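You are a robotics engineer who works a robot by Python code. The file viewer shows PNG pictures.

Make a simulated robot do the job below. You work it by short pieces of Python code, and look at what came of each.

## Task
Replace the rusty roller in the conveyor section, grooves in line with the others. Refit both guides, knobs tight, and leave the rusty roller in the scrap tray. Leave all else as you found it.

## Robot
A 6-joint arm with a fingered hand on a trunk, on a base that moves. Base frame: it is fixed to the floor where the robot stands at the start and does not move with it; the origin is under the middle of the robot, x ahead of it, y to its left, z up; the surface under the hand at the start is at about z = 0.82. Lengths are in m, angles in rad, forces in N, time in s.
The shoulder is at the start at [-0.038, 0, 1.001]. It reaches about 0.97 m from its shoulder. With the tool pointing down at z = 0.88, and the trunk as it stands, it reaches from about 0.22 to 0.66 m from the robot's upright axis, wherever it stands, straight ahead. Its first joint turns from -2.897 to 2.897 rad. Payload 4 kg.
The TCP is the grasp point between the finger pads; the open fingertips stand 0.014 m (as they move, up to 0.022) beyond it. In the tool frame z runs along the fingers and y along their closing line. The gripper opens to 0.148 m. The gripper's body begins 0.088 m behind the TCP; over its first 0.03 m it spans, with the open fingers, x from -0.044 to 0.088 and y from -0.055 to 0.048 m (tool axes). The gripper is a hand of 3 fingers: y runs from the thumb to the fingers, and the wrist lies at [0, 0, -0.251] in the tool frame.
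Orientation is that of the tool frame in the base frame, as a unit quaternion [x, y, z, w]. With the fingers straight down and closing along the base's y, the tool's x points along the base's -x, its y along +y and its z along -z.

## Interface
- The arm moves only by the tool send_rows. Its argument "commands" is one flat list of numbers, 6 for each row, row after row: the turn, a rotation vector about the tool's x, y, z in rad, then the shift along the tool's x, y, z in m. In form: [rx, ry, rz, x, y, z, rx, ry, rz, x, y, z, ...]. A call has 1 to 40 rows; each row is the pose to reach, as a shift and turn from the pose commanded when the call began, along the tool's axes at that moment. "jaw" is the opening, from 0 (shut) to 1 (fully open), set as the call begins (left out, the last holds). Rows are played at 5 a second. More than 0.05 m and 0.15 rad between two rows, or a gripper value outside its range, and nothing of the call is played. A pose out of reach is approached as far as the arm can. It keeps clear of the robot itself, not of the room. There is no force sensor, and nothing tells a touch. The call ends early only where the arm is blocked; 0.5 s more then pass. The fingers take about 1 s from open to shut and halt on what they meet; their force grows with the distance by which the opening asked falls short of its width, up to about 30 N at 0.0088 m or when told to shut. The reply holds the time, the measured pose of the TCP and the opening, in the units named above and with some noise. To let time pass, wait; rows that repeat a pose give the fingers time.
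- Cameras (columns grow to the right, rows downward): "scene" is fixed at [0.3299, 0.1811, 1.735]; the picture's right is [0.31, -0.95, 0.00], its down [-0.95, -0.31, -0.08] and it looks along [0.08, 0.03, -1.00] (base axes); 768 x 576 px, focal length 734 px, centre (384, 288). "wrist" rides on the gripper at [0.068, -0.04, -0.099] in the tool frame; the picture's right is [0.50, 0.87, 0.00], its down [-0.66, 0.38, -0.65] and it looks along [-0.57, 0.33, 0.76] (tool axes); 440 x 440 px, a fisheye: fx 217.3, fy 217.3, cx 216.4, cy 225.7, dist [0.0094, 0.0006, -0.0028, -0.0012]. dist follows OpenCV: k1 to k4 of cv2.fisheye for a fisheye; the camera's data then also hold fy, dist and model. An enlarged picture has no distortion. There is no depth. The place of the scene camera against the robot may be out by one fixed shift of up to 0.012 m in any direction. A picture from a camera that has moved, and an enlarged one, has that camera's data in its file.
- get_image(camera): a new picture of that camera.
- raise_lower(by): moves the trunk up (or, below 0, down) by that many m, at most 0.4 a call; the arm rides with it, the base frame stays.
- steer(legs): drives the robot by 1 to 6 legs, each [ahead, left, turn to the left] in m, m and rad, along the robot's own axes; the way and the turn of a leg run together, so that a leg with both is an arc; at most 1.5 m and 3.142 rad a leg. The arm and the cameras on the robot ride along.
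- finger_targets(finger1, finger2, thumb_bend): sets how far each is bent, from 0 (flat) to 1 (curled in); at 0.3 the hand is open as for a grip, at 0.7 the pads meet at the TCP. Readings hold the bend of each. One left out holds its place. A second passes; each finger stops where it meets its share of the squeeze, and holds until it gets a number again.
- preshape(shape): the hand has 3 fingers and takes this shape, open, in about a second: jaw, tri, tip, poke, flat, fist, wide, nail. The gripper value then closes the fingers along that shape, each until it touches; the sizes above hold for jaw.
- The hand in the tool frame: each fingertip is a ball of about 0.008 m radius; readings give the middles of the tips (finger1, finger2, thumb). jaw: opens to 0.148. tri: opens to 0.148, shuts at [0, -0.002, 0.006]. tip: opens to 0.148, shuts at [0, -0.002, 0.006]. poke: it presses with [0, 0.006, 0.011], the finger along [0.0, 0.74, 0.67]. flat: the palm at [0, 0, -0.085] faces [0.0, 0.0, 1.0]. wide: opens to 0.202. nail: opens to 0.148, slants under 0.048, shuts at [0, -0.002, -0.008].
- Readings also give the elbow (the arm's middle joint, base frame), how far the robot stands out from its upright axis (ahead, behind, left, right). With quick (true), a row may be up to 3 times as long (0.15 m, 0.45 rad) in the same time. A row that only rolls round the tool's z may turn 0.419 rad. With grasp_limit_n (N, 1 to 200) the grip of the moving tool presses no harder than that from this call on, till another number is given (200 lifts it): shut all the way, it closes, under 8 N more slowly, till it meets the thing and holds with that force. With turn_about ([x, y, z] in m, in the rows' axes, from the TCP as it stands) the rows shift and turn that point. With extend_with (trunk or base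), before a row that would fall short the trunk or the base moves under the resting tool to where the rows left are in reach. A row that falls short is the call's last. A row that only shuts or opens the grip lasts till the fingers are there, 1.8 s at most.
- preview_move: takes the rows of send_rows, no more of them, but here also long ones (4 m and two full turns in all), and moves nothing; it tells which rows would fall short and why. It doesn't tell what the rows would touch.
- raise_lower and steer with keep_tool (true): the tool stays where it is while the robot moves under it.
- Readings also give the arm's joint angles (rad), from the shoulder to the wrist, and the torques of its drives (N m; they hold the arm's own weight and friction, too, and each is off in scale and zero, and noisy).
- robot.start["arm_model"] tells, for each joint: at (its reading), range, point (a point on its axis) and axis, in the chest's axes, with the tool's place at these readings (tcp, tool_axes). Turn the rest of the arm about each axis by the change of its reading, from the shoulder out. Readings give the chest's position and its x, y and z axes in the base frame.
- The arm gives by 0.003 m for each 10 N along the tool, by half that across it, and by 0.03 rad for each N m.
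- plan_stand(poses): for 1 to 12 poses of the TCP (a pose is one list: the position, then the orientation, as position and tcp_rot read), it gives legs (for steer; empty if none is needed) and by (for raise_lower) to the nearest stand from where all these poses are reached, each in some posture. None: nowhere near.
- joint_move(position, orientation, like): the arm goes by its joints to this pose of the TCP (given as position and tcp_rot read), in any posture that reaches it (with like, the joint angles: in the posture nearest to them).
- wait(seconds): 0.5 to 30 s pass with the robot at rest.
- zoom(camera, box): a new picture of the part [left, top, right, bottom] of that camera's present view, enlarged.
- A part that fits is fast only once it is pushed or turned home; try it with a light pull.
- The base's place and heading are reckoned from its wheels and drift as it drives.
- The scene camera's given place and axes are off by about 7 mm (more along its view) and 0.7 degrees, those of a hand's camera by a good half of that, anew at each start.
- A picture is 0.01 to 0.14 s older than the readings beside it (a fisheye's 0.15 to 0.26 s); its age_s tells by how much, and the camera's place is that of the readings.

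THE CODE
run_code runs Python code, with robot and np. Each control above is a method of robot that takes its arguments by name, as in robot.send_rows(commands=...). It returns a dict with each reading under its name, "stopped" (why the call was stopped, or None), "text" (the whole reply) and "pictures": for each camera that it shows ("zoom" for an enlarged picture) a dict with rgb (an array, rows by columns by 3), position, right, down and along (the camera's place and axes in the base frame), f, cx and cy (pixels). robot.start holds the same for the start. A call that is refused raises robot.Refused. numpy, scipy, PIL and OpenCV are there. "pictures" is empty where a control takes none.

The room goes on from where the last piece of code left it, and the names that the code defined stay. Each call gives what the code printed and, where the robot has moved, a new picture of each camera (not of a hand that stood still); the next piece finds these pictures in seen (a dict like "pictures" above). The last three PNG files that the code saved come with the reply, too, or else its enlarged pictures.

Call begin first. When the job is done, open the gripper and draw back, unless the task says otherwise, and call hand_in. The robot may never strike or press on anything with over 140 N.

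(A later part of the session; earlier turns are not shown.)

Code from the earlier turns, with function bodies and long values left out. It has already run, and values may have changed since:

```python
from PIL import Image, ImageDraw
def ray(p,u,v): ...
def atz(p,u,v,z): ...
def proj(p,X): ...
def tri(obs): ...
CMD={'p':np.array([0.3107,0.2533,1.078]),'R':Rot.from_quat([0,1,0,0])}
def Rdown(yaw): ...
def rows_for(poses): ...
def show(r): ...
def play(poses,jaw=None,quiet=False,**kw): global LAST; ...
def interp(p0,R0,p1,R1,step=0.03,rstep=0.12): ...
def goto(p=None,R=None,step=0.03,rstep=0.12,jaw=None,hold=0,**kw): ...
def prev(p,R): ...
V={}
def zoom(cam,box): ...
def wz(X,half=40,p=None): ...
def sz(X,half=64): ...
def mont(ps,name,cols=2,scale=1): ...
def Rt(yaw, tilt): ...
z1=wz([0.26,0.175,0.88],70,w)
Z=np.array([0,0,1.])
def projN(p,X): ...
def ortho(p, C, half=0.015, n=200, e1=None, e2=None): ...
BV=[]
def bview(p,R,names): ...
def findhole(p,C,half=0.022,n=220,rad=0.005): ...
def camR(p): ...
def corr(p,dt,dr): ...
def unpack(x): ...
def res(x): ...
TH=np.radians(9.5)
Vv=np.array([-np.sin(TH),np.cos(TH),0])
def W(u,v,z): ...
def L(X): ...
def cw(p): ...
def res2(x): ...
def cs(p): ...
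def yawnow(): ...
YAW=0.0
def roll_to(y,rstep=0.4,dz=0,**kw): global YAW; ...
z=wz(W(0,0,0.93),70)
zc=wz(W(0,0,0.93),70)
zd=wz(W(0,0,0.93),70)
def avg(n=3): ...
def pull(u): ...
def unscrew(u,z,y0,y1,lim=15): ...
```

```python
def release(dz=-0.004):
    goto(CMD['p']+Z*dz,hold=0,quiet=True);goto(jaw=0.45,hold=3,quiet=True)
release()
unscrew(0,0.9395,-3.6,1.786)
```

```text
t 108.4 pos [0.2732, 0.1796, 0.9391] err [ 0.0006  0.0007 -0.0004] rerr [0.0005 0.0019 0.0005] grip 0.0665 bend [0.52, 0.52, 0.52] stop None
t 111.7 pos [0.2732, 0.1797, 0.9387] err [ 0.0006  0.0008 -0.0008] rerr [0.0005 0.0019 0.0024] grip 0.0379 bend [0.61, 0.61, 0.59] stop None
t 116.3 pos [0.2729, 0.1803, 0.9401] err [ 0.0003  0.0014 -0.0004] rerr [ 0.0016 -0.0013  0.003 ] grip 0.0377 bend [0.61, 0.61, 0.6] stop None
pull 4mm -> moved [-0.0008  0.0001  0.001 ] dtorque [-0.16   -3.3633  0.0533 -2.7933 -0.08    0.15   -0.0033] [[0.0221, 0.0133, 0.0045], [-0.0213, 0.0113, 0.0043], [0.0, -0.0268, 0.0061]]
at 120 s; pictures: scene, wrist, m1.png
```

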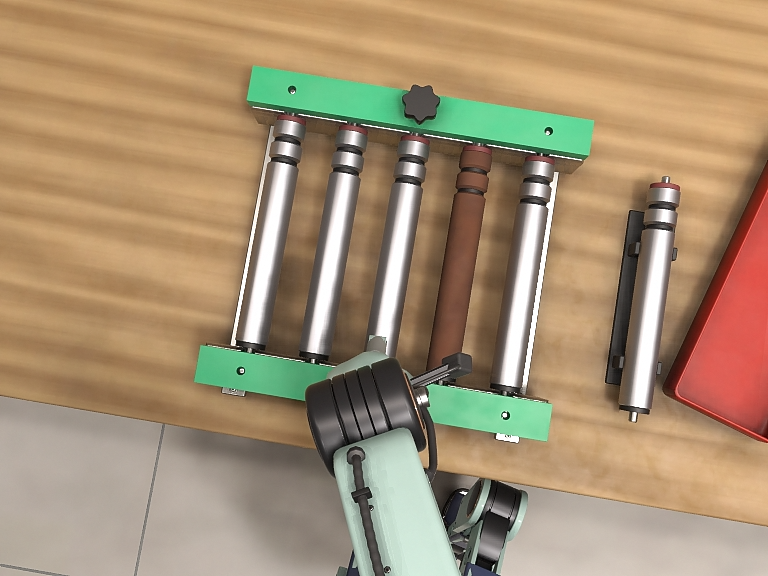

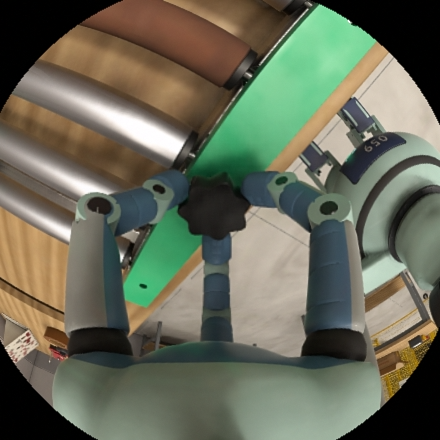

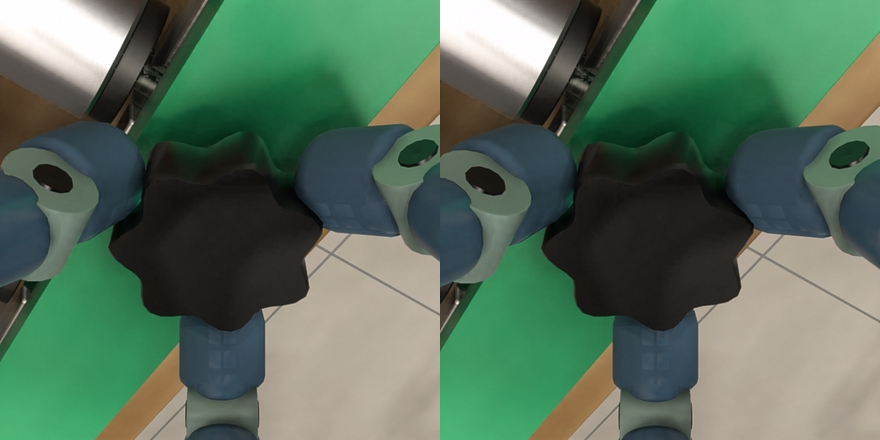

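```python
nst=3
for k in range(2):
    release();nst+=1
    m=unscrew(0,0.9385+0.0009*(nst-2),-3.6,1.786)
    if m>0.0025:break
print(nst)
```

```text
t 126.4 pos [0.2731, 0.1785, 0.9405] err [ 0.0005 -0.0004  0.    ] rerr [ 0.0005  0.0019 -0.0039] grip 0.0655 bend [0.52, 0.52, 0.52] stop None
t 129.3 pos [0.273, 0.1783, 0.9401] err [ 0.0004 -0.0006 -0.0002] rerr [ 0.      0.     -0.0015] grip 0.0374 bend [0.61, 0.61, 0.59] stop None
t 134.0 pos [0.2724, 0.1794, 0.942] err [-0.0002  0.0005  0.0007] rerr [-0.001  -0.0044  0.0058] grip 0.0371 bend [0.61, 0.61, 0.59] stop None
pull 4mm -> moved [-0.0014 -0.0001  0.0001] dtorque [-0.2533 -2.53   -0.2067 -1.91   -0.0433  0.1967  0.0633] [[0.0231, 0.0119, 0.0057], [-0.0217, 0.0118, 0.0069], [-0.0009, -0.0285, 0.0056]]
t 144.0 pos [0.2725, 0.178, 0.9419] err [-0.0001 -0.0009  0.0006] rerr [ 0.0005  0.0019 -0.0039] grip 0.0667 bend [0.52, 0.52, 0.52] stop None
t 147.1 pos [0.2727, 0.1781, 0.9414] err [ 0.0001 -0.0008  0.0002] rerr [-0.0005 -0.0019  0.0024] grip 0.0373 bend [0.61, 0.61, 0.59] stop None
t 151.5 pos [0.2726, 0.1792, 0.9423] err [0.     0.0003 0.0001] rerr [0.0025 0.0031 0.0002] grip 0.0366 bend [0.61, 0.62, 0.59] stop None
pull 4mm -> moved [0.0003 0.0001 0.0033] dtorque [-1.1767  0.23   -0.1333 -0.03    0.57   -0.2367 -0.01  ] [[0.0223, 0.0124, 0.0055], [-0.0213, 0.0112, 0.0051], [-0.0001, -0.028, 0.0059]]
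5
at 156 s; pictures: scene, wrist, m1.png
```

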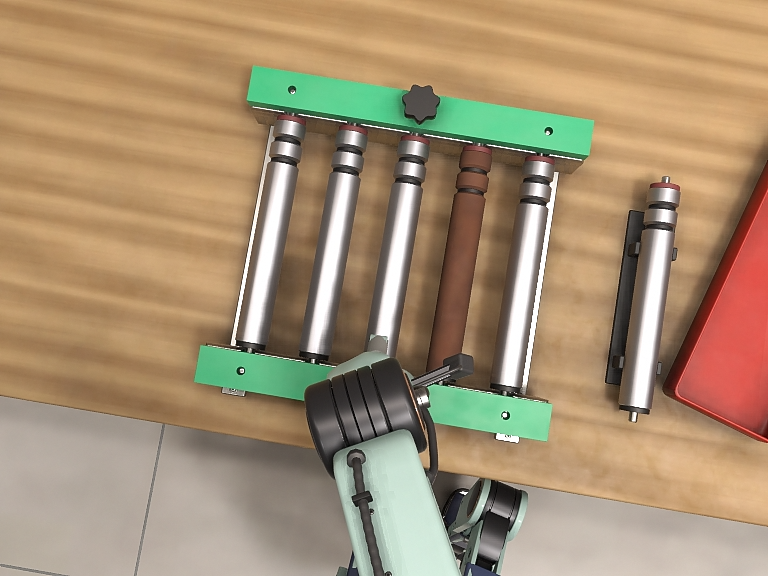

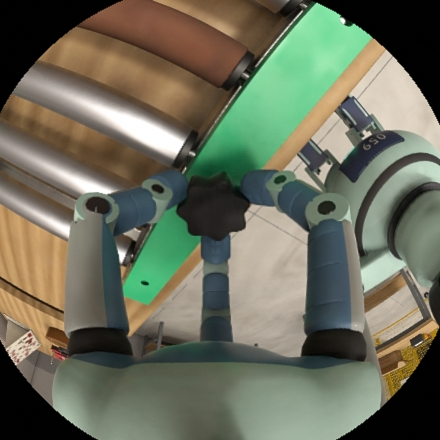

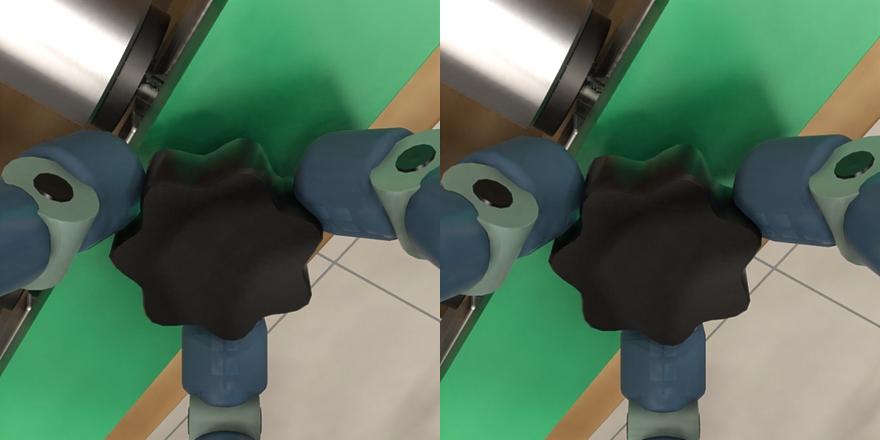

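```python
r=goto(CMD['p']+Z*0.010,step=0.003,hold=2);print(r['joint torques'])
a=wz(W(0,0,0.93),70)
b=sz(W(0,-0.12,0.91),90)
```

```text
t 157.0 pos [0.2737, 0.1787, 0.9569] err [ 0.0011 -0.0002  0.0007] rerr [ 0.0013  0.0016 -0.0042] grip 0.0369 bend [0.61, 0.62, 0.59] stop None
[-0.62, -8.53, -0.24, -7.18, -0.11, -0.04, -0.01]
at 157 s; pictures: scene, wrist, 224_zoom.png, 225_zoom.png
```

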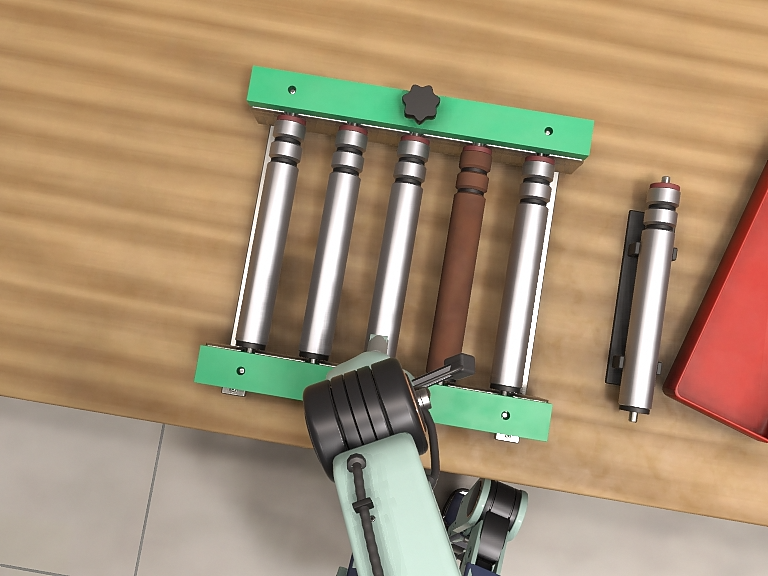

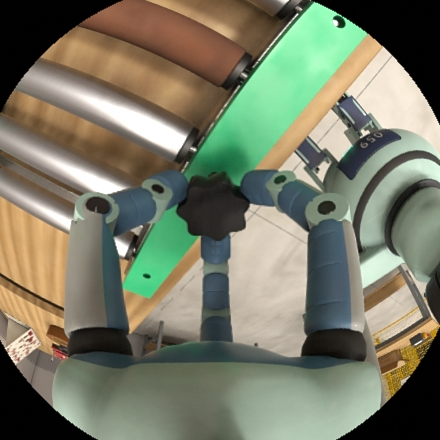

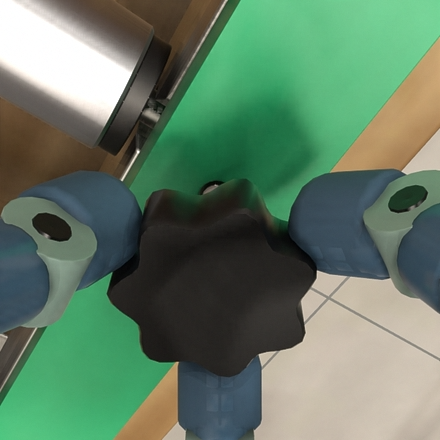

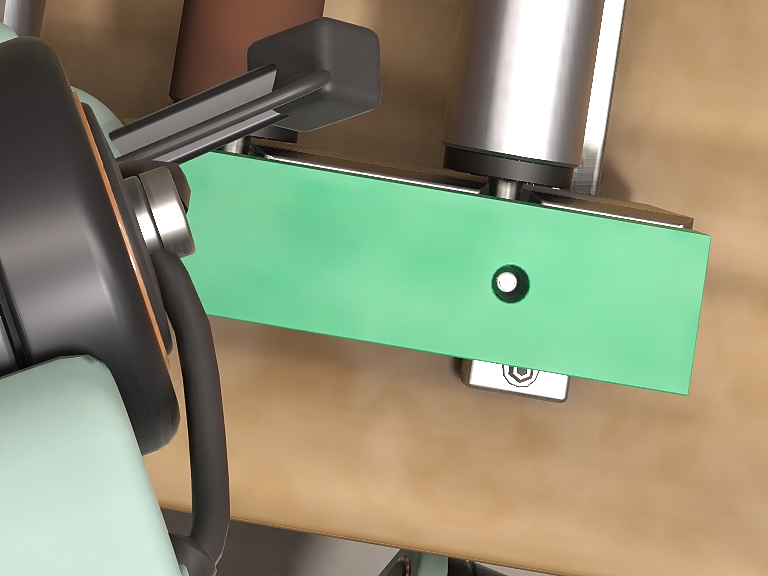

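```python
r=goto(CMD['p']+Z*0.015,step=0.003,hold=2);print(r['joint torques'])
a=wz(W(0,0,0.92),45)
r=goto(CMD['p']+Z*0.015,step=0.003,hold=2);print(r['joint torques'])
b=wz(W(0,0,0.92),45)
mont([a,b],'m1.png')
```

```text
t 158.7 pos [0.2724, 0.1791, 0.9693] err [-0.0002  0.0002 -0.0019] rerr [ 0.0013  0.0016 -0.0042] grip 0.0369 bend [0.61, 0.62, 0.59] stop None
[-0.46, -8.33, -0.59, -7.49, -0.07, -0.02, 0.01]
t 160.4 pos [0.2734, 0.1797, 0.9855] err [ 0.0008  0.0008 -0.0007] rerr [ 0.0013  0.0016 -0.0042] grip 0.0369 bend [0.61, 0.62, 0.59] stop None
[-0.39, -8.04, -0.56, -7.36, -0.06, -0.02, -0.04]
at 160 s; pictures: scene, wrist, m1.png
```

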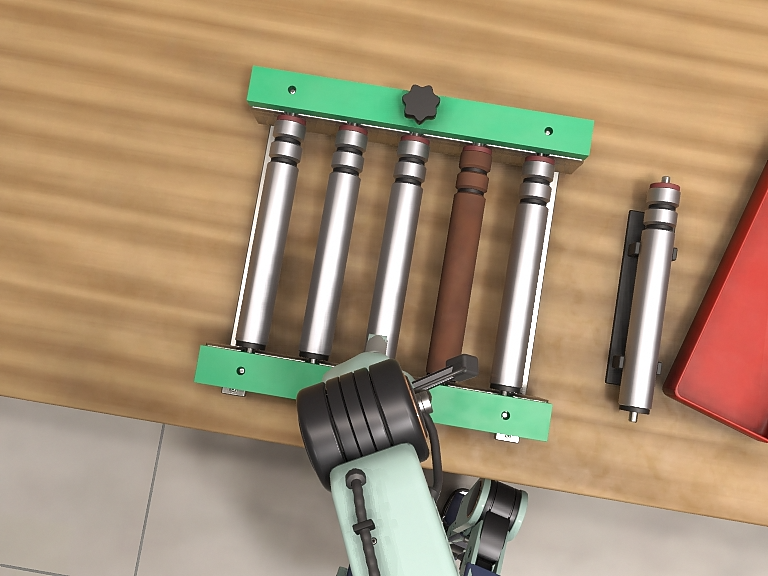

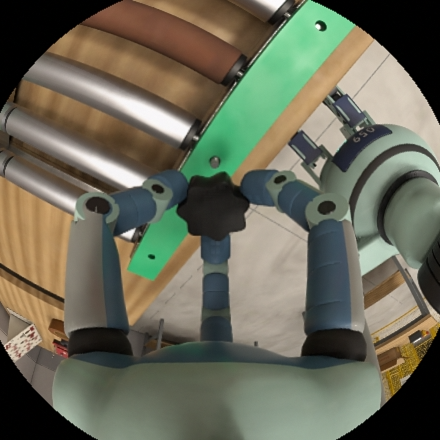

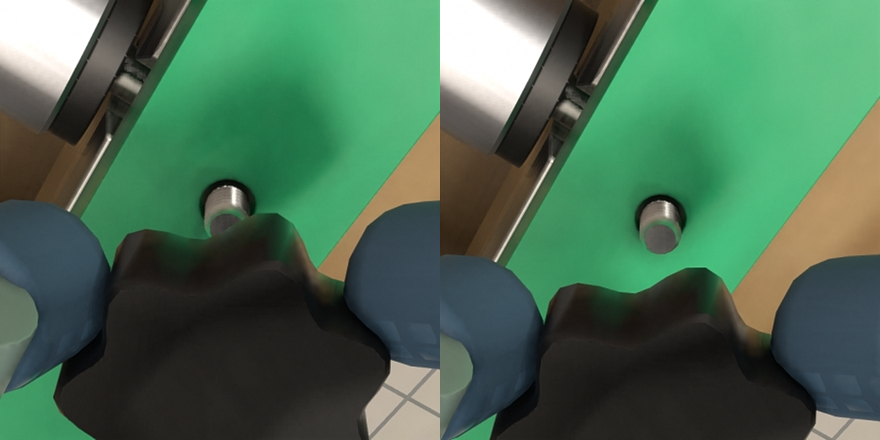

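```python
STUDV=[cw(a),cw(b)]
def reach(p,R):
    r=robot.preview_move(commands=rows_for([(np.array(p),R)]));return r['text'].split('\n')[0][:110]
for u,v,z in [(0.14,0.335,0.83),(0.14,0.335,0.92),(0.14,0.335,0.97),(0.0,0.43,0.85),(0.0,0.43,0.95),(0.09,0.44,0.85),(0.09,0.44,0.9),(0,0.52,0.85),(0,0.52,0.9),(0.3287,0,0.99),(0.3287,0,1.0)]:
    print(u,v,z,W(u,v,z),reach(W(u,v,z),Rdown(0.5)))
im=Image.fromarray(ortho(cw(V['a']['wrist']),W(0.2,0.45,0.82),0.4,800));im.save('m1.png')
im=Image.fromarray(ortho(cw(BV[6]['w']),W(0.2,-0.35,0.86),0.4,800));im.save('m2.png')
```

```text
0.14 0.335 0.83 [0.3554 0.5324 0.83  ] every row is in reach
0.14 0.335 0.92 [0.3554 0.5324 0.92  ] every row is in reach
0.14 0.335 0.97 [0.3554 0.5324 0.97  ] every row is in reach
0.0 0.43 0.85 [0.2016 0.603  0.85  ] every row is in reach
0.0 0.43 0.95 [0.2016 0.603  0.95  ] every row is in reach
0.09 0.44 0.85 [0.2887 0.6277 0.85  ] every row is in reach
0.09 0.44 0.9 [0.2887 0.6277 0.9   ] every row is in reach
0 0.52 0.85 [0.1868 0.6918 0.85  ] would fall short: row 1 (row 1: the arm is stretched; short by 0.012 m and 0.035 rad; the last pose is in reac
0 0.52 0.9 [0.1868 0.6918 0.9   ] would fall short: row 1 (row 1: the arm is stretched; short by 0.022 m and 0.052 rad; the last pose is in reac
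0.3287 0 0.99 [0.5968 0.2332 0.99  ] every row is in reach
0.3287 0 1.0 [0.5968 0.2332 1.    ] every row is in reach
at 160 s; pictures: scene, wrist, m1.png, m2.png
```

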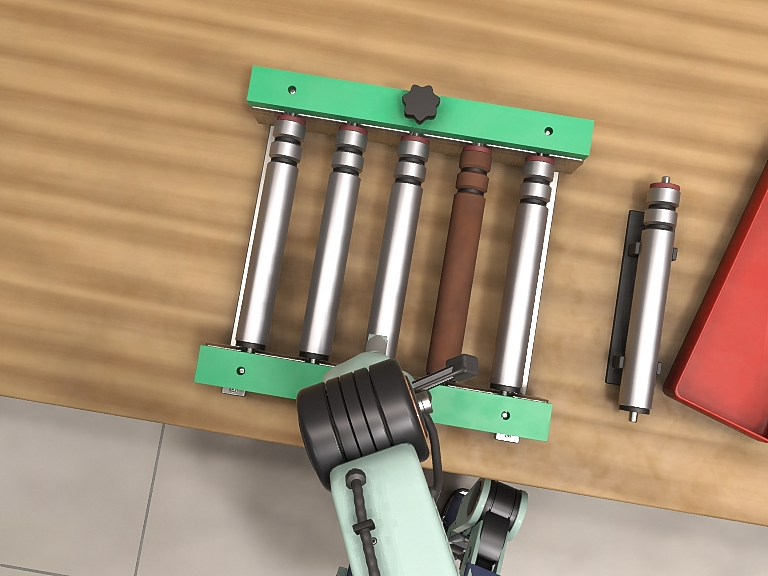

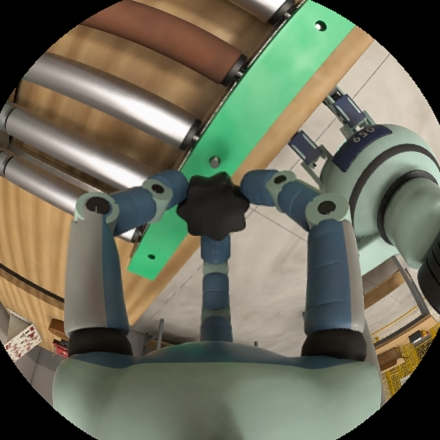

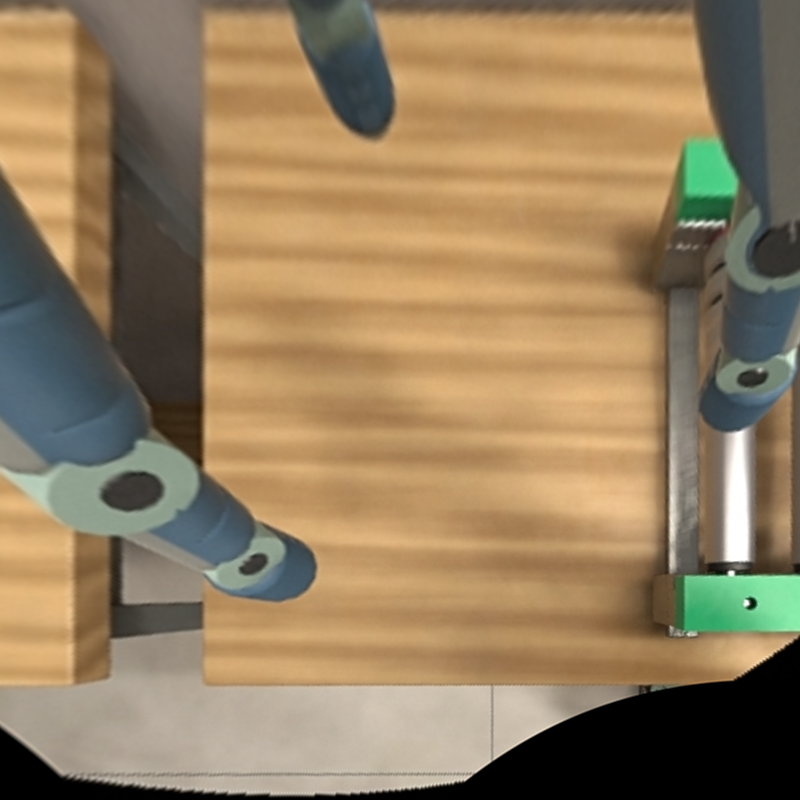

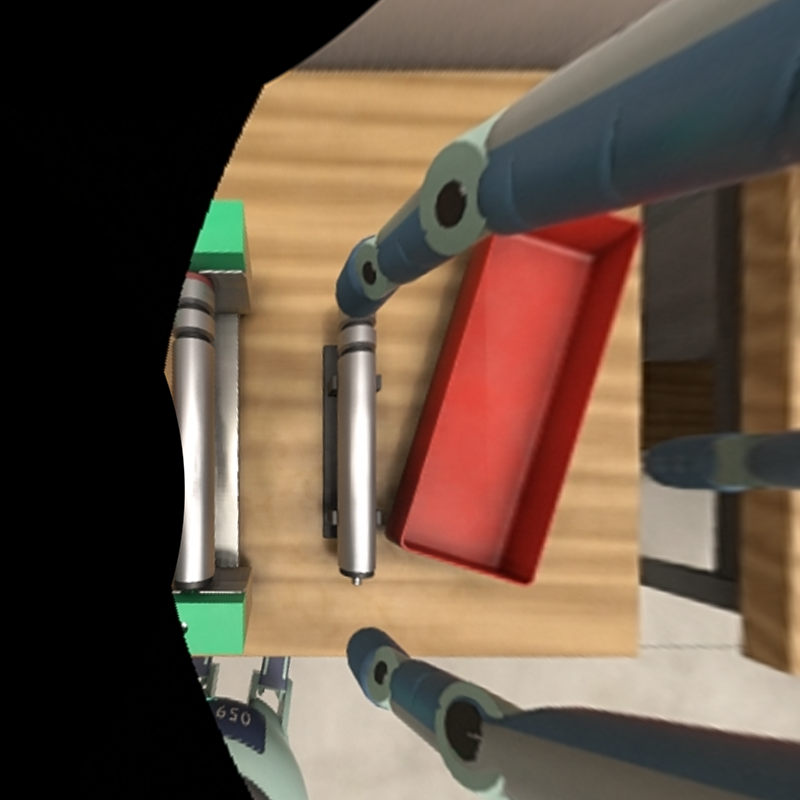

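```python
def descend(zs,label=''):
    out=[]
    for z in zs:
        p=CMD['p'].copy();p[2]=z
        r=goto(p,step=0.004,hold=1,quiet=True);r2=robot.wait(seconds=0.5)
        t=(np.array(r['joint torques'])+r2['joint torques'])/2;e=(np.array(r['position'])+r2['position'])/2-p
        print(f'z {z:.4f} err',e,'tq',t.round(2));out.append((z,e,t))
    return out
def touchdown(z0,zmin,dz=0.001,thr=1.5,j=1):
    p=CMD['p'].copy();p[2]=z0;goto(p,step=0.005,hold=1,quiet=True)
    base=[];z=z0
    while z>zmin:
        z-=dz;o=descend([z])[0]
        if len(base)>=1 and o[2][j]-np.median(base)>thr:
            print('contact at',z);return z
        base.append(o[2][j])
    print('no contact');return None
PKN=(-0.02,0.43);PKF=(0.07,0.43)
goto(W(0,0.25,0.985),step=0.025)
goto(W(*PKN,0.90),step=0.025)
zc=touchdown(0.856,0.838)
```

```text
t 163.1 pos [0.2321, 0.4242, 0.986] err [ 0.0008 -0.0013  0.001 ] rerr [-0.0003  0.0028 -0.0042] grip 0.0372 bend [0.61, 0.62, 0.59] stop None
t 165.3 pos [0.1815, 0.5999, 0.9001] err [-0.0004  0.0002  0.0001] rerr [-0.0003  0.0028 -0.0042] grip 0.0373 bend [0.61, 0.62, 0.59] stop None
z 0.8550 err [ 0.0002  0.0001 -0.0008] tq [ -4.4  -23.14  -0.39  -7.68  -0.12  -0.    -0.02]
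z 0.8540 err [0.0007 0.0007 0.0003] tq [ -4.12 -23.    -0.56  -7.74  -0.16  -0.04  -0.02]
z 0.8530 err [ 0.0006 -0.001  -0.0001] tq [ -4.35 -23.32  -0.31  -7.65  -0.12  -0.01  -0.02]
z 0.8520 err [ 0.0016 -0.001  -0.0003] tq [ -3.82 -23.19  -0.32  -7.78  -0.08  -0.02  -0.01]
z 0.8510 err [ 0.0002 -0.0008  0.0007] tq [ -4.11 -22.94  -0.44  -7.6   -0.12   0.02  -0.04]
z 0.8500 err [-0.0004  0.0001  0.0006] tq [ -4.34 -23.24  -0.29  -7.58  -0.13   0.    -0.01]
z 0.8490 err [ 0.0006  0.0011 -0.0008] tq [ -4.19 -23.15  -0.22  -7.58  -0.13  -0.02  -0.04]
z 0.8480 err [ 0.0009  0.001  -0.0005] tq [ -4.   -23.3   -0.39  -7.78  -0.16  -0.04   0.01]
z 0.8470 err [ 0.0004 -0.0002 -0.0002] tq [ -4.1  -22.82  -0.37  -7.26  -0.15  -0.02   0.03]
z 0.8460 err [ 0.0005  0.0001 -0.0002] tq [ -4.19 -23.33  -0.38  -7.76  -0.12  -0.02   0.01]
z 0.8450 err [0.0006 0.0001 0.0008] tq [ -4.26 -23.1   -0.28  -7.74  -0.09  -0.02  -0.01]
z 0.8440 err [0.0016 0.0003 0.0005] tq [ -4.2  -22.86  -0.32  -7.44  -0.15   0.03   0.  ]
z 0.8430 err [0.0015 0.0003 0.0014] tq [ -3.96 -21.44  -0.24  -7.11  -0.16   0.12   0.02]
contact at 0.843
at 181 s; pictures: scene, wrist
```

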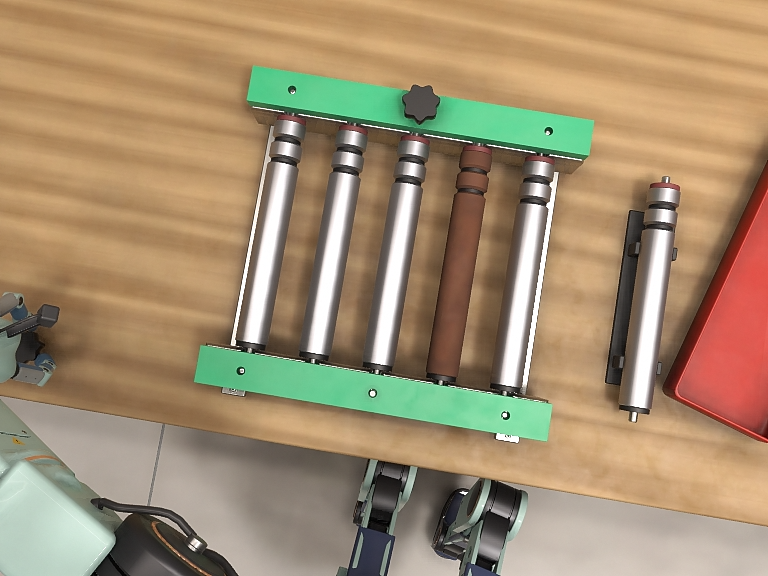

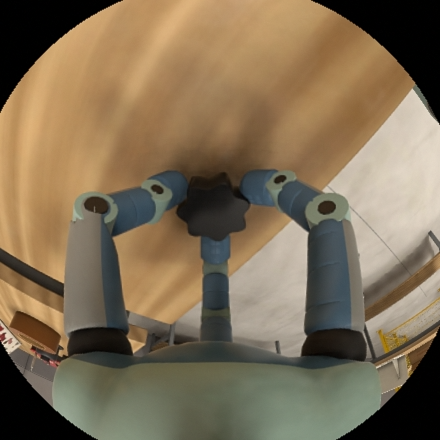

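```python
goto(CMD['p']+Z*0.0005,quiet=True)
KNgrip=dict(p=CMD['p'].copy(),yaw=YAW,img=wz(CMD['p'],60))
goto(jaw=0.45,hold=4)
a=wz(CMD['p'],60)
goto(CMD['p']+Z*0.05,step=0.01,hold=1)
b=wz(W(*PKN,0.84),50)
mont([KNgrip['img'],a,b],'m1.png',3)
```

```text
t 182.9 pos [0.1828, 0.5997, 0.8438] err [ 0.0009 -0.      0.0003] rerr [ 0.0025  0.0031 -0.0042] grip 0.0677 bend [0.52, 0.52, 0.51] stop None
t 184.4 pos [0.1817, 0.6012, 0.8956] err [-0.0002  0.0015  0.0021] rerr [ 0.0013  0.0016 -0.0042] grip 0.0677 bend [0.52, 0.52, 0.51] stop None
at 184 s; pictures: scene, wrist, m1.png
```

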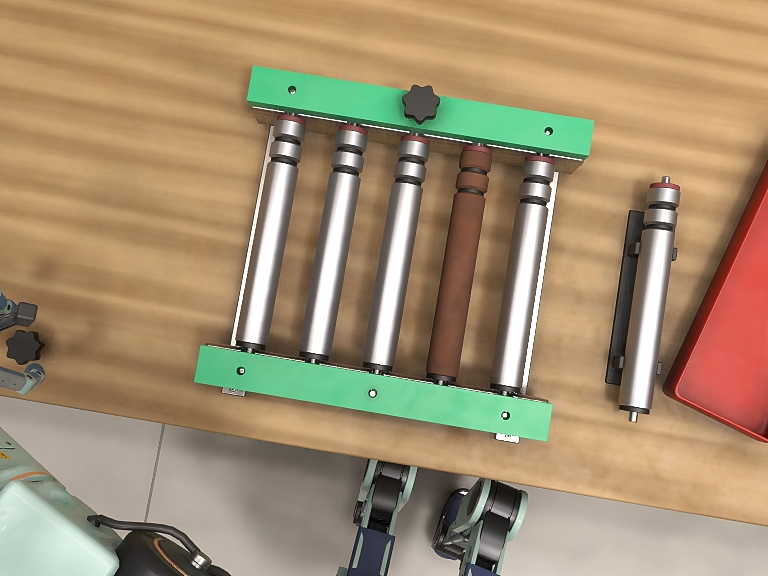

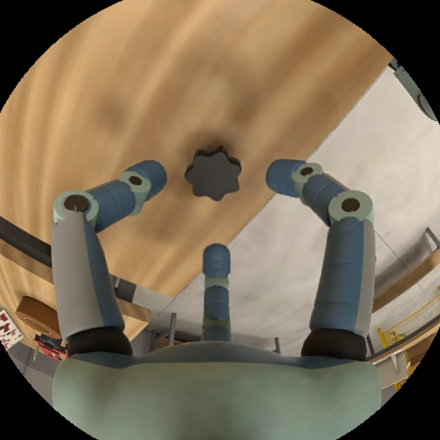

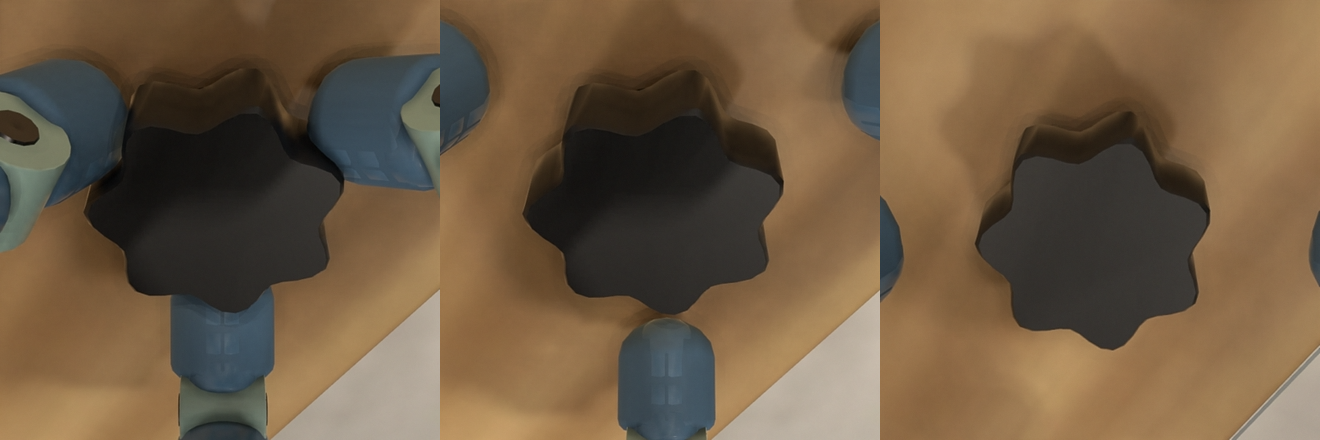

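```python
goto(W(0.05,0.33,0.98),step=0.025)
roll_to(0)
r=goto(W(0.3287,0,0.98),step=0.035);print(r['joint angles'])
r=roll_to(-3.6);print(r['joint angles'])
r=goto(W(0.3287,0,0.938),step=0.008,hold=2);print(r['joint angles'],r['joint torques'])
z=wz(W(0.3287,0,0.93),70)
```

```text
t 186.1 pos [0.2675, 0.5118, 0.9795] err [ 0.0001 -0.0008 -0.0005] rerr [ 0.0025  0.0031 -0.0042] grip 0.0677 bend [0.52, 0.52, 0.51] stop None
t 187.5 pos [0.2681, 0.5127, 0.9806] err [0.0007 0.0001 0.0006] rerr [-0.004  0.    -0.008] grip 0.0677 bend [0.52, 0.52, 0.51] stop None
t 190.6 pos [0.5967, 0.2326, 0.9805] err [-0.0001 -0.0006  0.0005] rerr [ 0.     0.002 -0.002] grip 0.0677 bend [0.52, 0.52, 0.51] stop None
[-0.382, 0.796, 0.0, 0.548, -0.072, 1.616, -1.196]
t 193.2 pos [0.5969, 0.2329, 0.9807] err [ 0.0001 -0.0003  0.0007] rerr [0.0029 0.0034 0.0005] grip 0.0677 bend [0.52, 0.52, 0.51] stop None
[-0.382, 0.799, 0.0, 0.543, -0.068, 1.62, 2.402]
t 194.9 pos [0.5965, 0.2337, 0.9388] err [-0.0003  0.0005  0.0008] rerr [0.0029 0.0034 0.0005] grip 0.0677 bend [0.52, 0.52, 0.51] stop None
[-0.377, 0.777, 0.0, 0.705, -0.068, 1.478, 2.405] [-1.47, -24.05, -0.65, -7.71, -0.09, -0.07, -0.04]
at 195 s; pictures: scene, wrist, 293_zoom.png
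```

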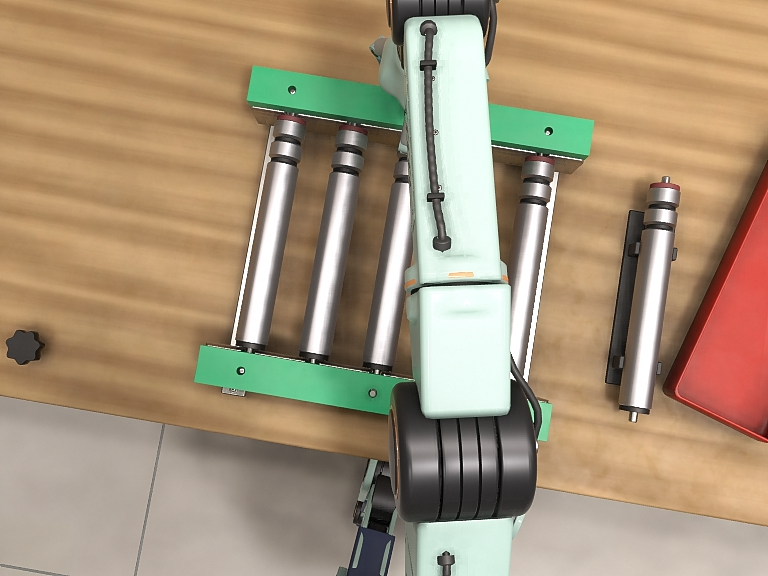

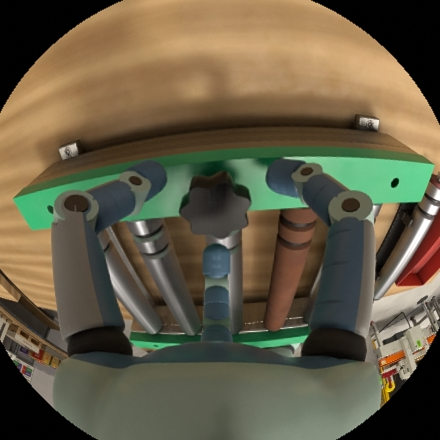

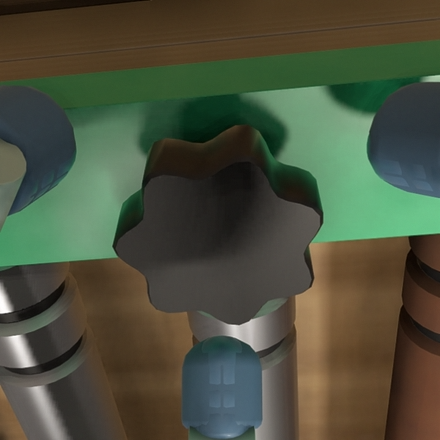

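```python
UF=0.3287
roll_to(-3.9)
goto(jaw=0.0,hold=5,grasp_limit_n=30)
for k in range(3):
    r=roll_to(YAW+0.1,rstep=0.1);print(r['joint torques'])
r=roll_to(1.486,rstep=0.3,dz=0.001)
pull(UF)
nst=1
for k in range(4):
    release();nst+=1
    m=unscrew(UF,0.9385+0.0009*(nst-2),-3.9,1.486)
    if m>0.0025:break
print(nst)
```

```text
t 195.5 pos [0.5967, 0.2335, 0.9386] err [-0.0001  0.0003  0.0006] rerr [-0.0019  0.0007 -0.0015] grip 0.0677 bend [0.52, 0.52, 0.51] stop None
t 198.1 pos [0.5964, 0.2317, 0.9371] err [-0.0004 -0.0015 -0.0009] rerr [-0.0011  0.0026  0.0022] grip 0.0383 bend [0.61, 0.61, 0.59] stop None
t 199.0 pos [0.5964, 0.2317, 0.9371] err [-0.0004 -0.0015 -0.0009] rerr [-0.0038  0.0013 -0.0034] grip 0.0383 bend [0.61, 0.61, 0.59] stop None
[-3.66, -25.7, -0.77, -8.92, 0.53, -0.29, -0.06]
t 199.9 pos [0.5965, 0.2318, 0.9371] err [-0.0003 -0.0014 -0.0009] rerr [-0.0038  0.0011 -0.0029] grip 0.0383 bend [0.61, 0.61, 0.59] stop None
[-4.15, -26.4, -0.56, -8.91, 0.68, -0.43, -0.09]
t 200.8 pos [0.5966, 0.2315, 0.9371] err [-0.0002 -0.0017 -0.0009] rerr [-0.0058  0.0014 -0.0034] grip 0.038 bend [0.61, 0.62, 0.59] stop None
[-2.19, -27.19, -0.43, -8.93, 0.27, -0.52, 0.0]
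t 205.1 pos [0.5966, 0.2331, 0.9393] err [-0.0002 -0.0001  0.0003] rerr [-0.0012  0.0043  0.0013] grip 0.0382 bend [0.61, 0.62, 0.59] stop None
pull 4mm -> moved [0.0001 0.0001 0.0005] dtorque [-0.9867 -6.5367 -0.0767 -4.0767  0.03   -0.4767  0.02  ] [[0.0204, 0.0121, 0.006], [-0.0207, 0.0118, 0.0048], [-0.0004, -0.0258, 0.0055]]
t 215.2 pos [0.5969, 0.233, 0.9393] err [ 0.0001 -0.0002  0.0003] rerr [-0.0019  0.0007  0.0004] grip 0.0669 bend [0.52, 0.52, 0.52] stop None
t 218.0 pos [0.5973, 0.2309, 0.9378] err [ 0.0005 -0.0023 -0.0007] rerr [-0.0019  0.0007  0.0022] grip 0.0373 bend [0.61, 0.61, 0.59] stop None
t 222.5 pos [0.5968, 0.2338, 0.9389] err [ 0.      0.0006 -0.0006] rerr [ 0.0042 -0.0016 -0.0015] grip 0.0374 bend [0.61, 0.61, 0.59] stop None
pull 4mm -> moved [-0.0009 -0.0006  0.001 ] dtorque [ 0.18   -5.22    0.09   -2.71   -0.0733 -0.17   -0.05  ] [[0.0214, 0.0129, 0.0064], [-0.0211, 0.013, 0.0064], [0.0001, -0.0273, 0.0071]]
t 232.4 pos [0.596, 0.2328, 0.9396] err [-0.0008 -0.0004  0.0001] rerr [ 0.      0.     -0.0041] grip 0.0664 bend [0.52, 0.52, 0.52] stop None
t 235.0 pos [0.5961, 0.2328, 0.9392] err [-0.0007 -0.0004 -0.0002] rerr [0.     0.     0.0004] grip 0.0373 bend [0.6, 0.61, 0.59] stop None
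t 239.5 pos [0.597, 0.2336, 0.94] err [ 0.0002  0.0004 -0.0004] rerr [-0.0027  0.0029  0.0042] grip 0.0372 bend [0.61, 0.61, 0.59] stop None
pull 4mm -> moved [ 0.     -0.0001  0.0005] dtorque [-0.1633 -4.1     0.3    -2.1733 -0.1267 -0.16   -0.0367] [[0.0215, 0.0124, 0.0058], [-0.0218, 0.0121, 0.0054], [-0.0002, -0.027, 0.006]]
t 249.8 pos [0.5968, 0.2318, 0.9415] err [ 0.     -0.0014  0.0011] rerr [0.0026 0.0011 0.0022] grip 0.0664 bend [0.52, 0.52, 0.52] stop None
t 252.5 pos [0.5964, 0.2328, 0.9394] err [-0.0004 -0.0004 -0.0009] rerr [0.0026 0.0011 0.0004] grip 0.0376 bend [0.61, 0.61, 0.59] stop None
t 257.0 pos [0.5976, 0.2337, 0.9412] err [ 0.0008  0.0005 -0.0001] rerr [0.0001 0.0028 0.0013] grip 0.0364 bend [0.61, 0.61, 0.59] stop None
pull 4mm -> moved [-0.0001  0.0006  0.0002] dtorque [-0.4733 -4.55   -0.02   -2.7    -0.0667 -0.0633 -0.0067] [[0.0224, 0.012, 0.0061], [-0.0209, 0.0114, 0.006], [0.0004, -0.0272, 0.0065]]
t 267.1 pos [0.5966, 0.2322, 0.9409] err [-0.0002 -0.001  -0.0004] rerr [ 0.0026  0.0011 -0.0059] grip 0.0668 bend [0.52, 0.52, 0.52] stop None
t 269.8 pos [0.5967, 0.2323, 0.9406] err [-0.0001 -0.0009 -0.0006] rerr [0.0033 0.003  0.0022] grip 0.0365 bend [0.61, 0.61, 0.6] stop None
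t 274.4 pos [0.5969, 0.2329, 0.9421] err [ 0.0001 -0.0003 -0.0001] rerr [0.0015 0.0014 0.0013] grip 0.0374 bend [0.61, 0.61, 0.59] stop None
pull 4mm -> moved [ 0.0011 -0.0004  0.0029] dtorque [-0.65   -0.14    0.0433  0.1333  0.23    0.24   -0.0033] [[0.022, 0.0115, 0.0056], [-0.0218, 0.0121, 0.0058], [-0.0002, -0.0263, 0.0054]]
5
at 278 s; pictures: scene, wrist, m1.png
```

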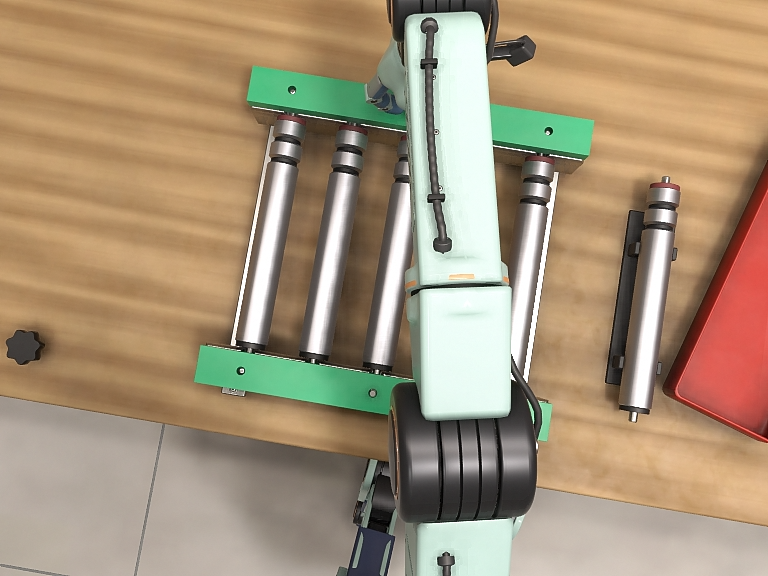

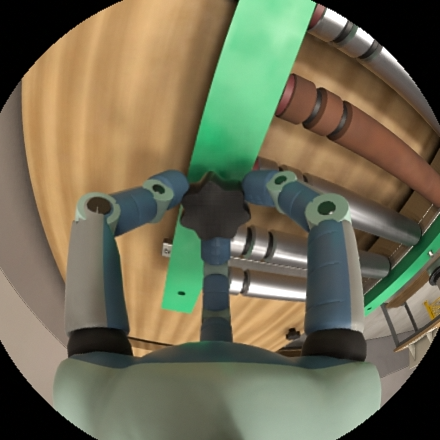

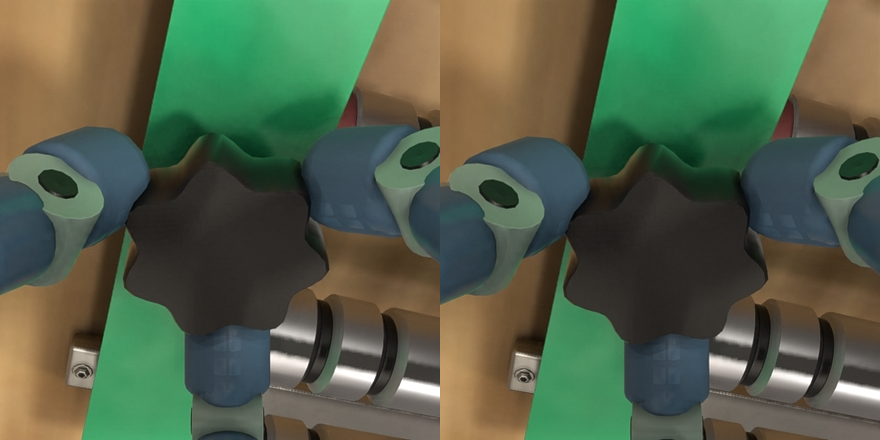

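```python
r=goto(CMD['p']+Z*0.015,step=0.003,hold=1)
r=goto(W(UF,0,0.98),step=0.006,hold=2)
a=wz(W(UF,0,0.92),45);STUDF=[cw(a)]
goto(W(0.2,0.2,0.98),step=0.025)
goto(W(0.07,0.36,0.96),step=0.025)
goto(W(*PKF,0.89),step=0.02)
zc=touchdown(0.849,0.838)
```

```text
t 279.9 pos [0.5971, 0.2326, 0.9604] err [ 0.0003 -0.0006 -0.0008] rerr [0.0015 0.0014 0.0013] grip 0.0364 bend [0.61, 0.61, 0.59] stop None
t 281.2 pos [0.5963, 0.2334, 0.9811] err [-0.0005  0.0002  0.0011] rerr [0.0015 0.0014 0.0013] grip 0.0364 bend [0.61, 0.61, 0.59] stop None
t 283.7 pos [0.4376, 0.4091, 0.9802] err [ 0.0008 -0.0001  0.0002] rerr [ 0.0028 -0.0001  0.0013] grip 0.0365 bend [0.61, 0.61, 0.59] stop None
t 285.9 pos [0.2834, 0.5458, 0.9605] err [0.0012 0.0003 0.0005] rerr [ 0.0028 -0.0001  0.0013] grip 0.0365 bend [0.61, 0.61, 0.59] stop None
t 287.3 pos [0.2699, 0.6147, 0.8898] err [-0.0008  0.0001 -0.0002] rerr [0.0015 0.0014 0.0013] grip 0.0365 bend [0.61, 0.61, 0.59] stop None
z 0.8480 err [ 0.0017  0.0005 -0.0004] tq [ -4.2  -25.5   -0.4   -7.87  -0.15  -0.06  -0.02]
z 0.8470 err [0.0017 0.0005 0.0006] tq [ -4.76 -25.2   -0.45  -8.08  -0.13   0.02  -0.01]
z 0.8460 err [-0.0003  0.0004 -0.0001] tq [ -4.2  -25.1   -0.58  -7.72  -0.14  -0.01  -0.02]
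z 0.8450 err [ 0.0008 -0.0002 -0.0003] tq [ -4.37 -25.26  -0.48  -7.87  -0.11  -0.04   0.02]
z 0.8440 err [ 0.0008 -0.0002  0.0004] tq [ -4.06 -23.72  -0.28  -7.35  -0.12   0.15  -0.02]
contact at 0.844
at 295 s; pictures: scene, wrist, 393_zoom.png
```

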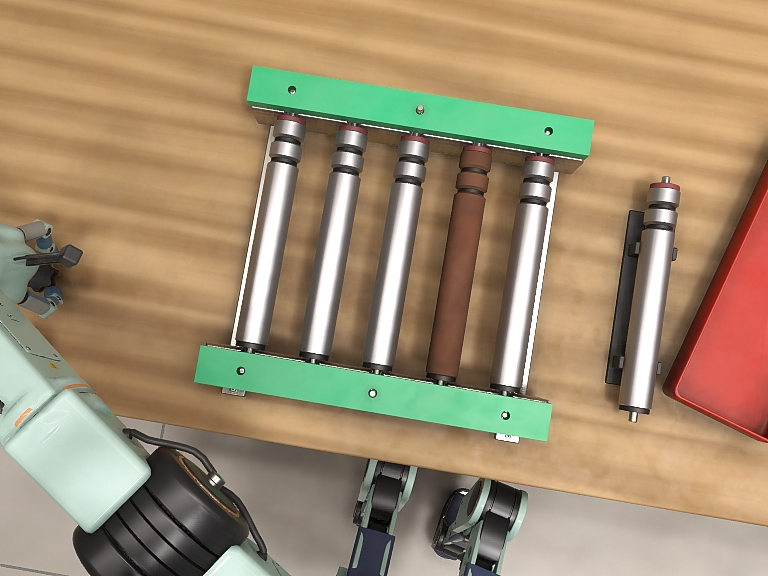

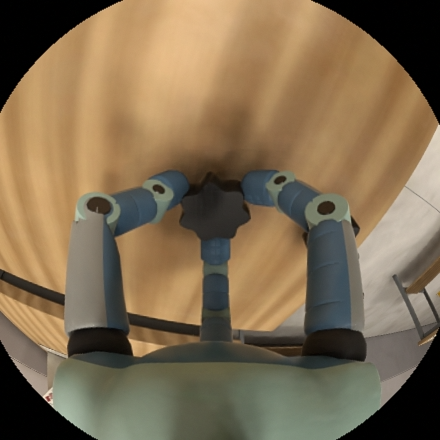

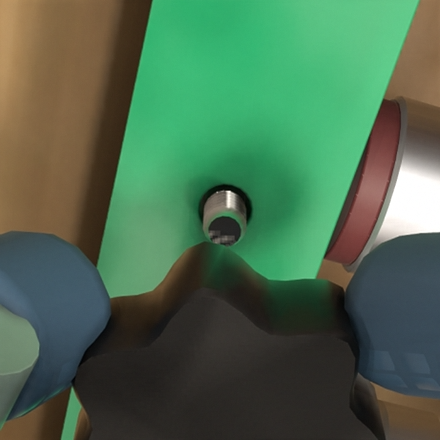

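```python
goto(CMD['p']+Z*0.0005,quiet=True)
KFgrip=dict(p=CMD['p'].copy(),yaw=YAW,img=wz(CMD['p'],60))
goto(jaw=0.45,hold=4)
goto(CMD['p']+Z*0.045,step=0.01,hold=1)
goto(W(0.05,0.33,0.98),step=0.025)
roll_to(-0.37)
r=goto(W(0.24,-0.075,0.96),hold=2)
a=cw(wz(W(0.307,-0.075,0.885),50))
Image.fromarray(ortho(a,W(0.3287-0.021,-0.075,0.88),0.05,800,e1=-Vv,e2=-Z)).save('m1.png')
Image.fromarray(ortho(cw(z1),W(-0.021,0,0.88),0.05,800,e1=-Vv,e2=-Z)).save('m2.png')
```

```text
t 296.8 pos [0.2714, 0.6163, 0.8446] err [0.0007 0.0017 0.0001] rerr [0.0015 0.0014 0.0013] grip 0.0664 bend [0.52, 0.52, 0.52] stop None
t 298.2 pos [0.2712, 0.614, 0.8896] err [ 0.0005 -0.0006  0.0001] rerr [0.0043 0.0012 0.0013] grip 0.0664 bend [0.52, 0.52, 0.52] stop None
t 299.9 pos [0.2679, 0.5131, 0.9798] err [ 0.0005  0.0005 -0.0002] rerr [0.0043 0.0012 0.0013] grip 0.0664 bend [0.52, 0.52, 0.52] stop None
t 301.2 pos [0.2679, 0.5126, 0.9798] err [ 0.0005 -0.     -0.0002] rerr [-0.0043 -0.0012 -0.002 ] grip 0.0664 bend [0.52, 0.52, 0.52] stop None
t 304.8 pos [0.5228, 0.1438, 0.9596] err [ 0.0011 -0.0007 -0.0004] rerr [-0.002   0.0004 -0.0001] grip 0.0664 bend [0.52, 0.52, 0.52] stop None
at 305 s; pictures: scene, wrist, m1.png, m2.png
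```

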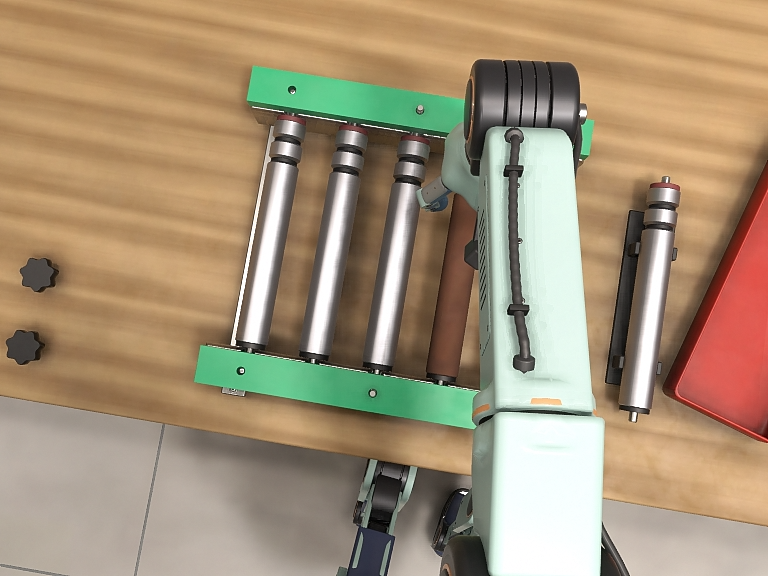

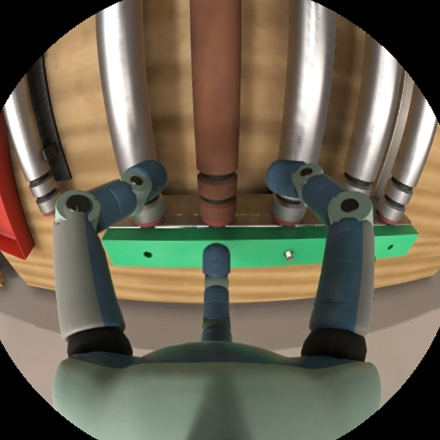

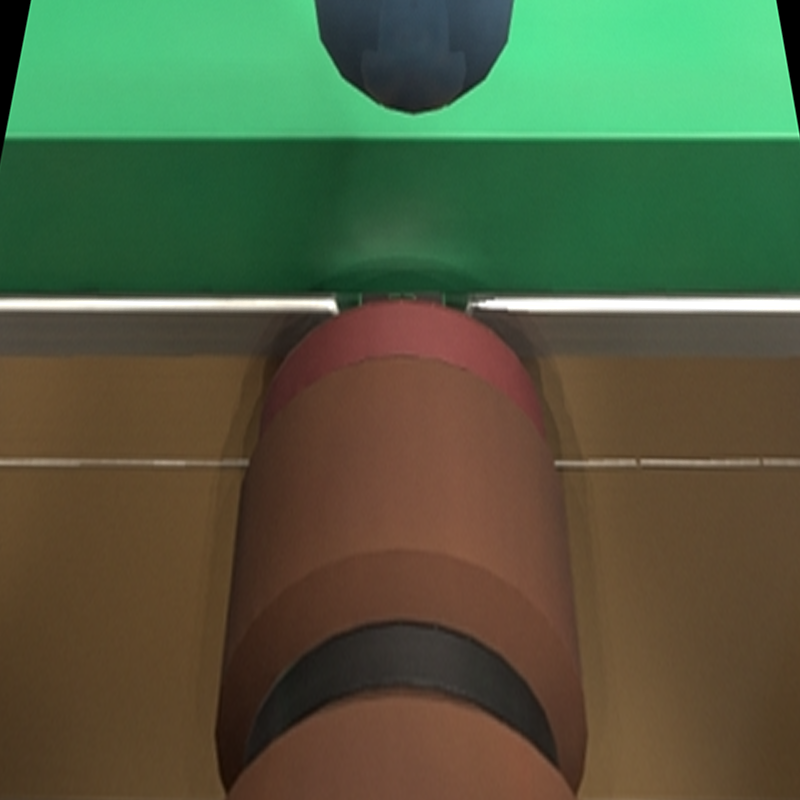

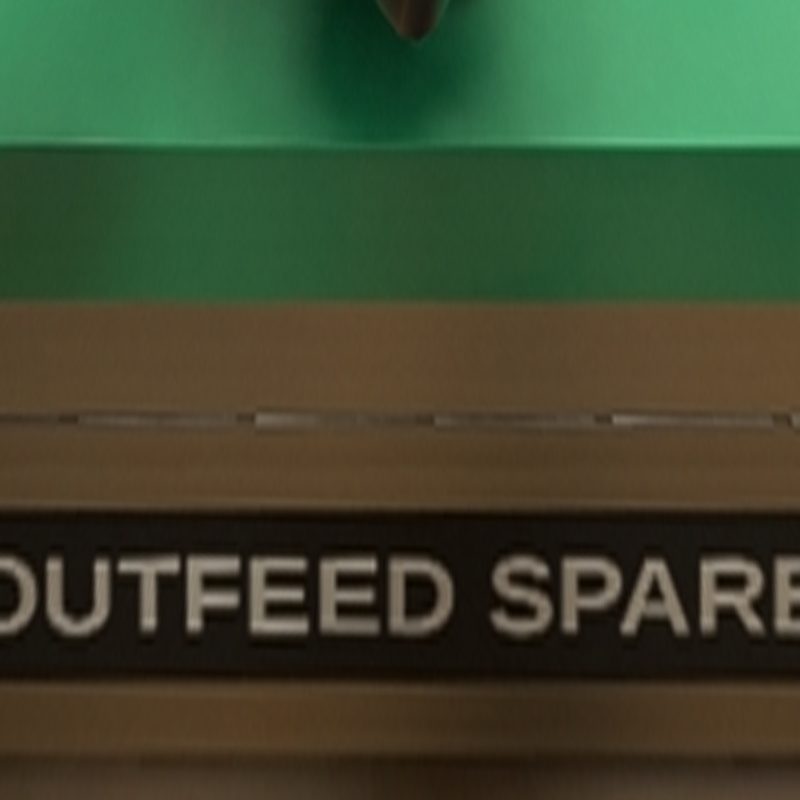

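```python
goto(W(0.1,0,0.98))
robot.preshape(shape='jaw')
YN=TH-np.pi/2;YF=TH+np.pi/2
roll_to(YN,jaw=0.6)
goto(W(0.0097,0,0.96),hold=1)
r=goto(W(0.0097,0,0.907),step=0.008,hold=2);print(r['joint angles'],r['joint torques'])
z=wz(W(0,0,0.91),90)
```

```text
t 306.4 pos [0.3714, 0.1965, 0.9799] err [ 0.0002  0.0011 -0.0001] rerr [ 0.0012 -0.0043 -0.002 ] grip 0.0664 bend [0.52, 0.52, 0.52] stop None
t 308.4 pos [0.3709, 0.1962, 0.9798] err [-0.0003  0.0008 -0.0002] rerr [-0.0043  0.0011 -0.0029] grip 0.0993 bend [0.45, 0.44, 0.42] stop None
t 309.7 pos [0.2815, 0.1805, 0.9605] err [-0.0007 -0.      0.0005] rerr [-0.0028 -0.0002  0.0027] grip 0.0889 bend [0.46, 0.46, 0.46] stop None
t 311.5 pos [0.2806, 0.18, 0.9063] err [-0.0016 -0.0005 -0.0007] rerr [-0.0059  0.0024 -0.0001] grip 0.0889 bend [0.46, 0.46, 0.46] stop None
[-0.572, -0.031, 0.0, 2.185, -0.148, 0.829, 0.497] [-1.39, -11.03, -0.11, -6.68, -0.01, 0.0, -0.08]
at 312 s; pictures: scene, wrist, 426_zoom.png
```

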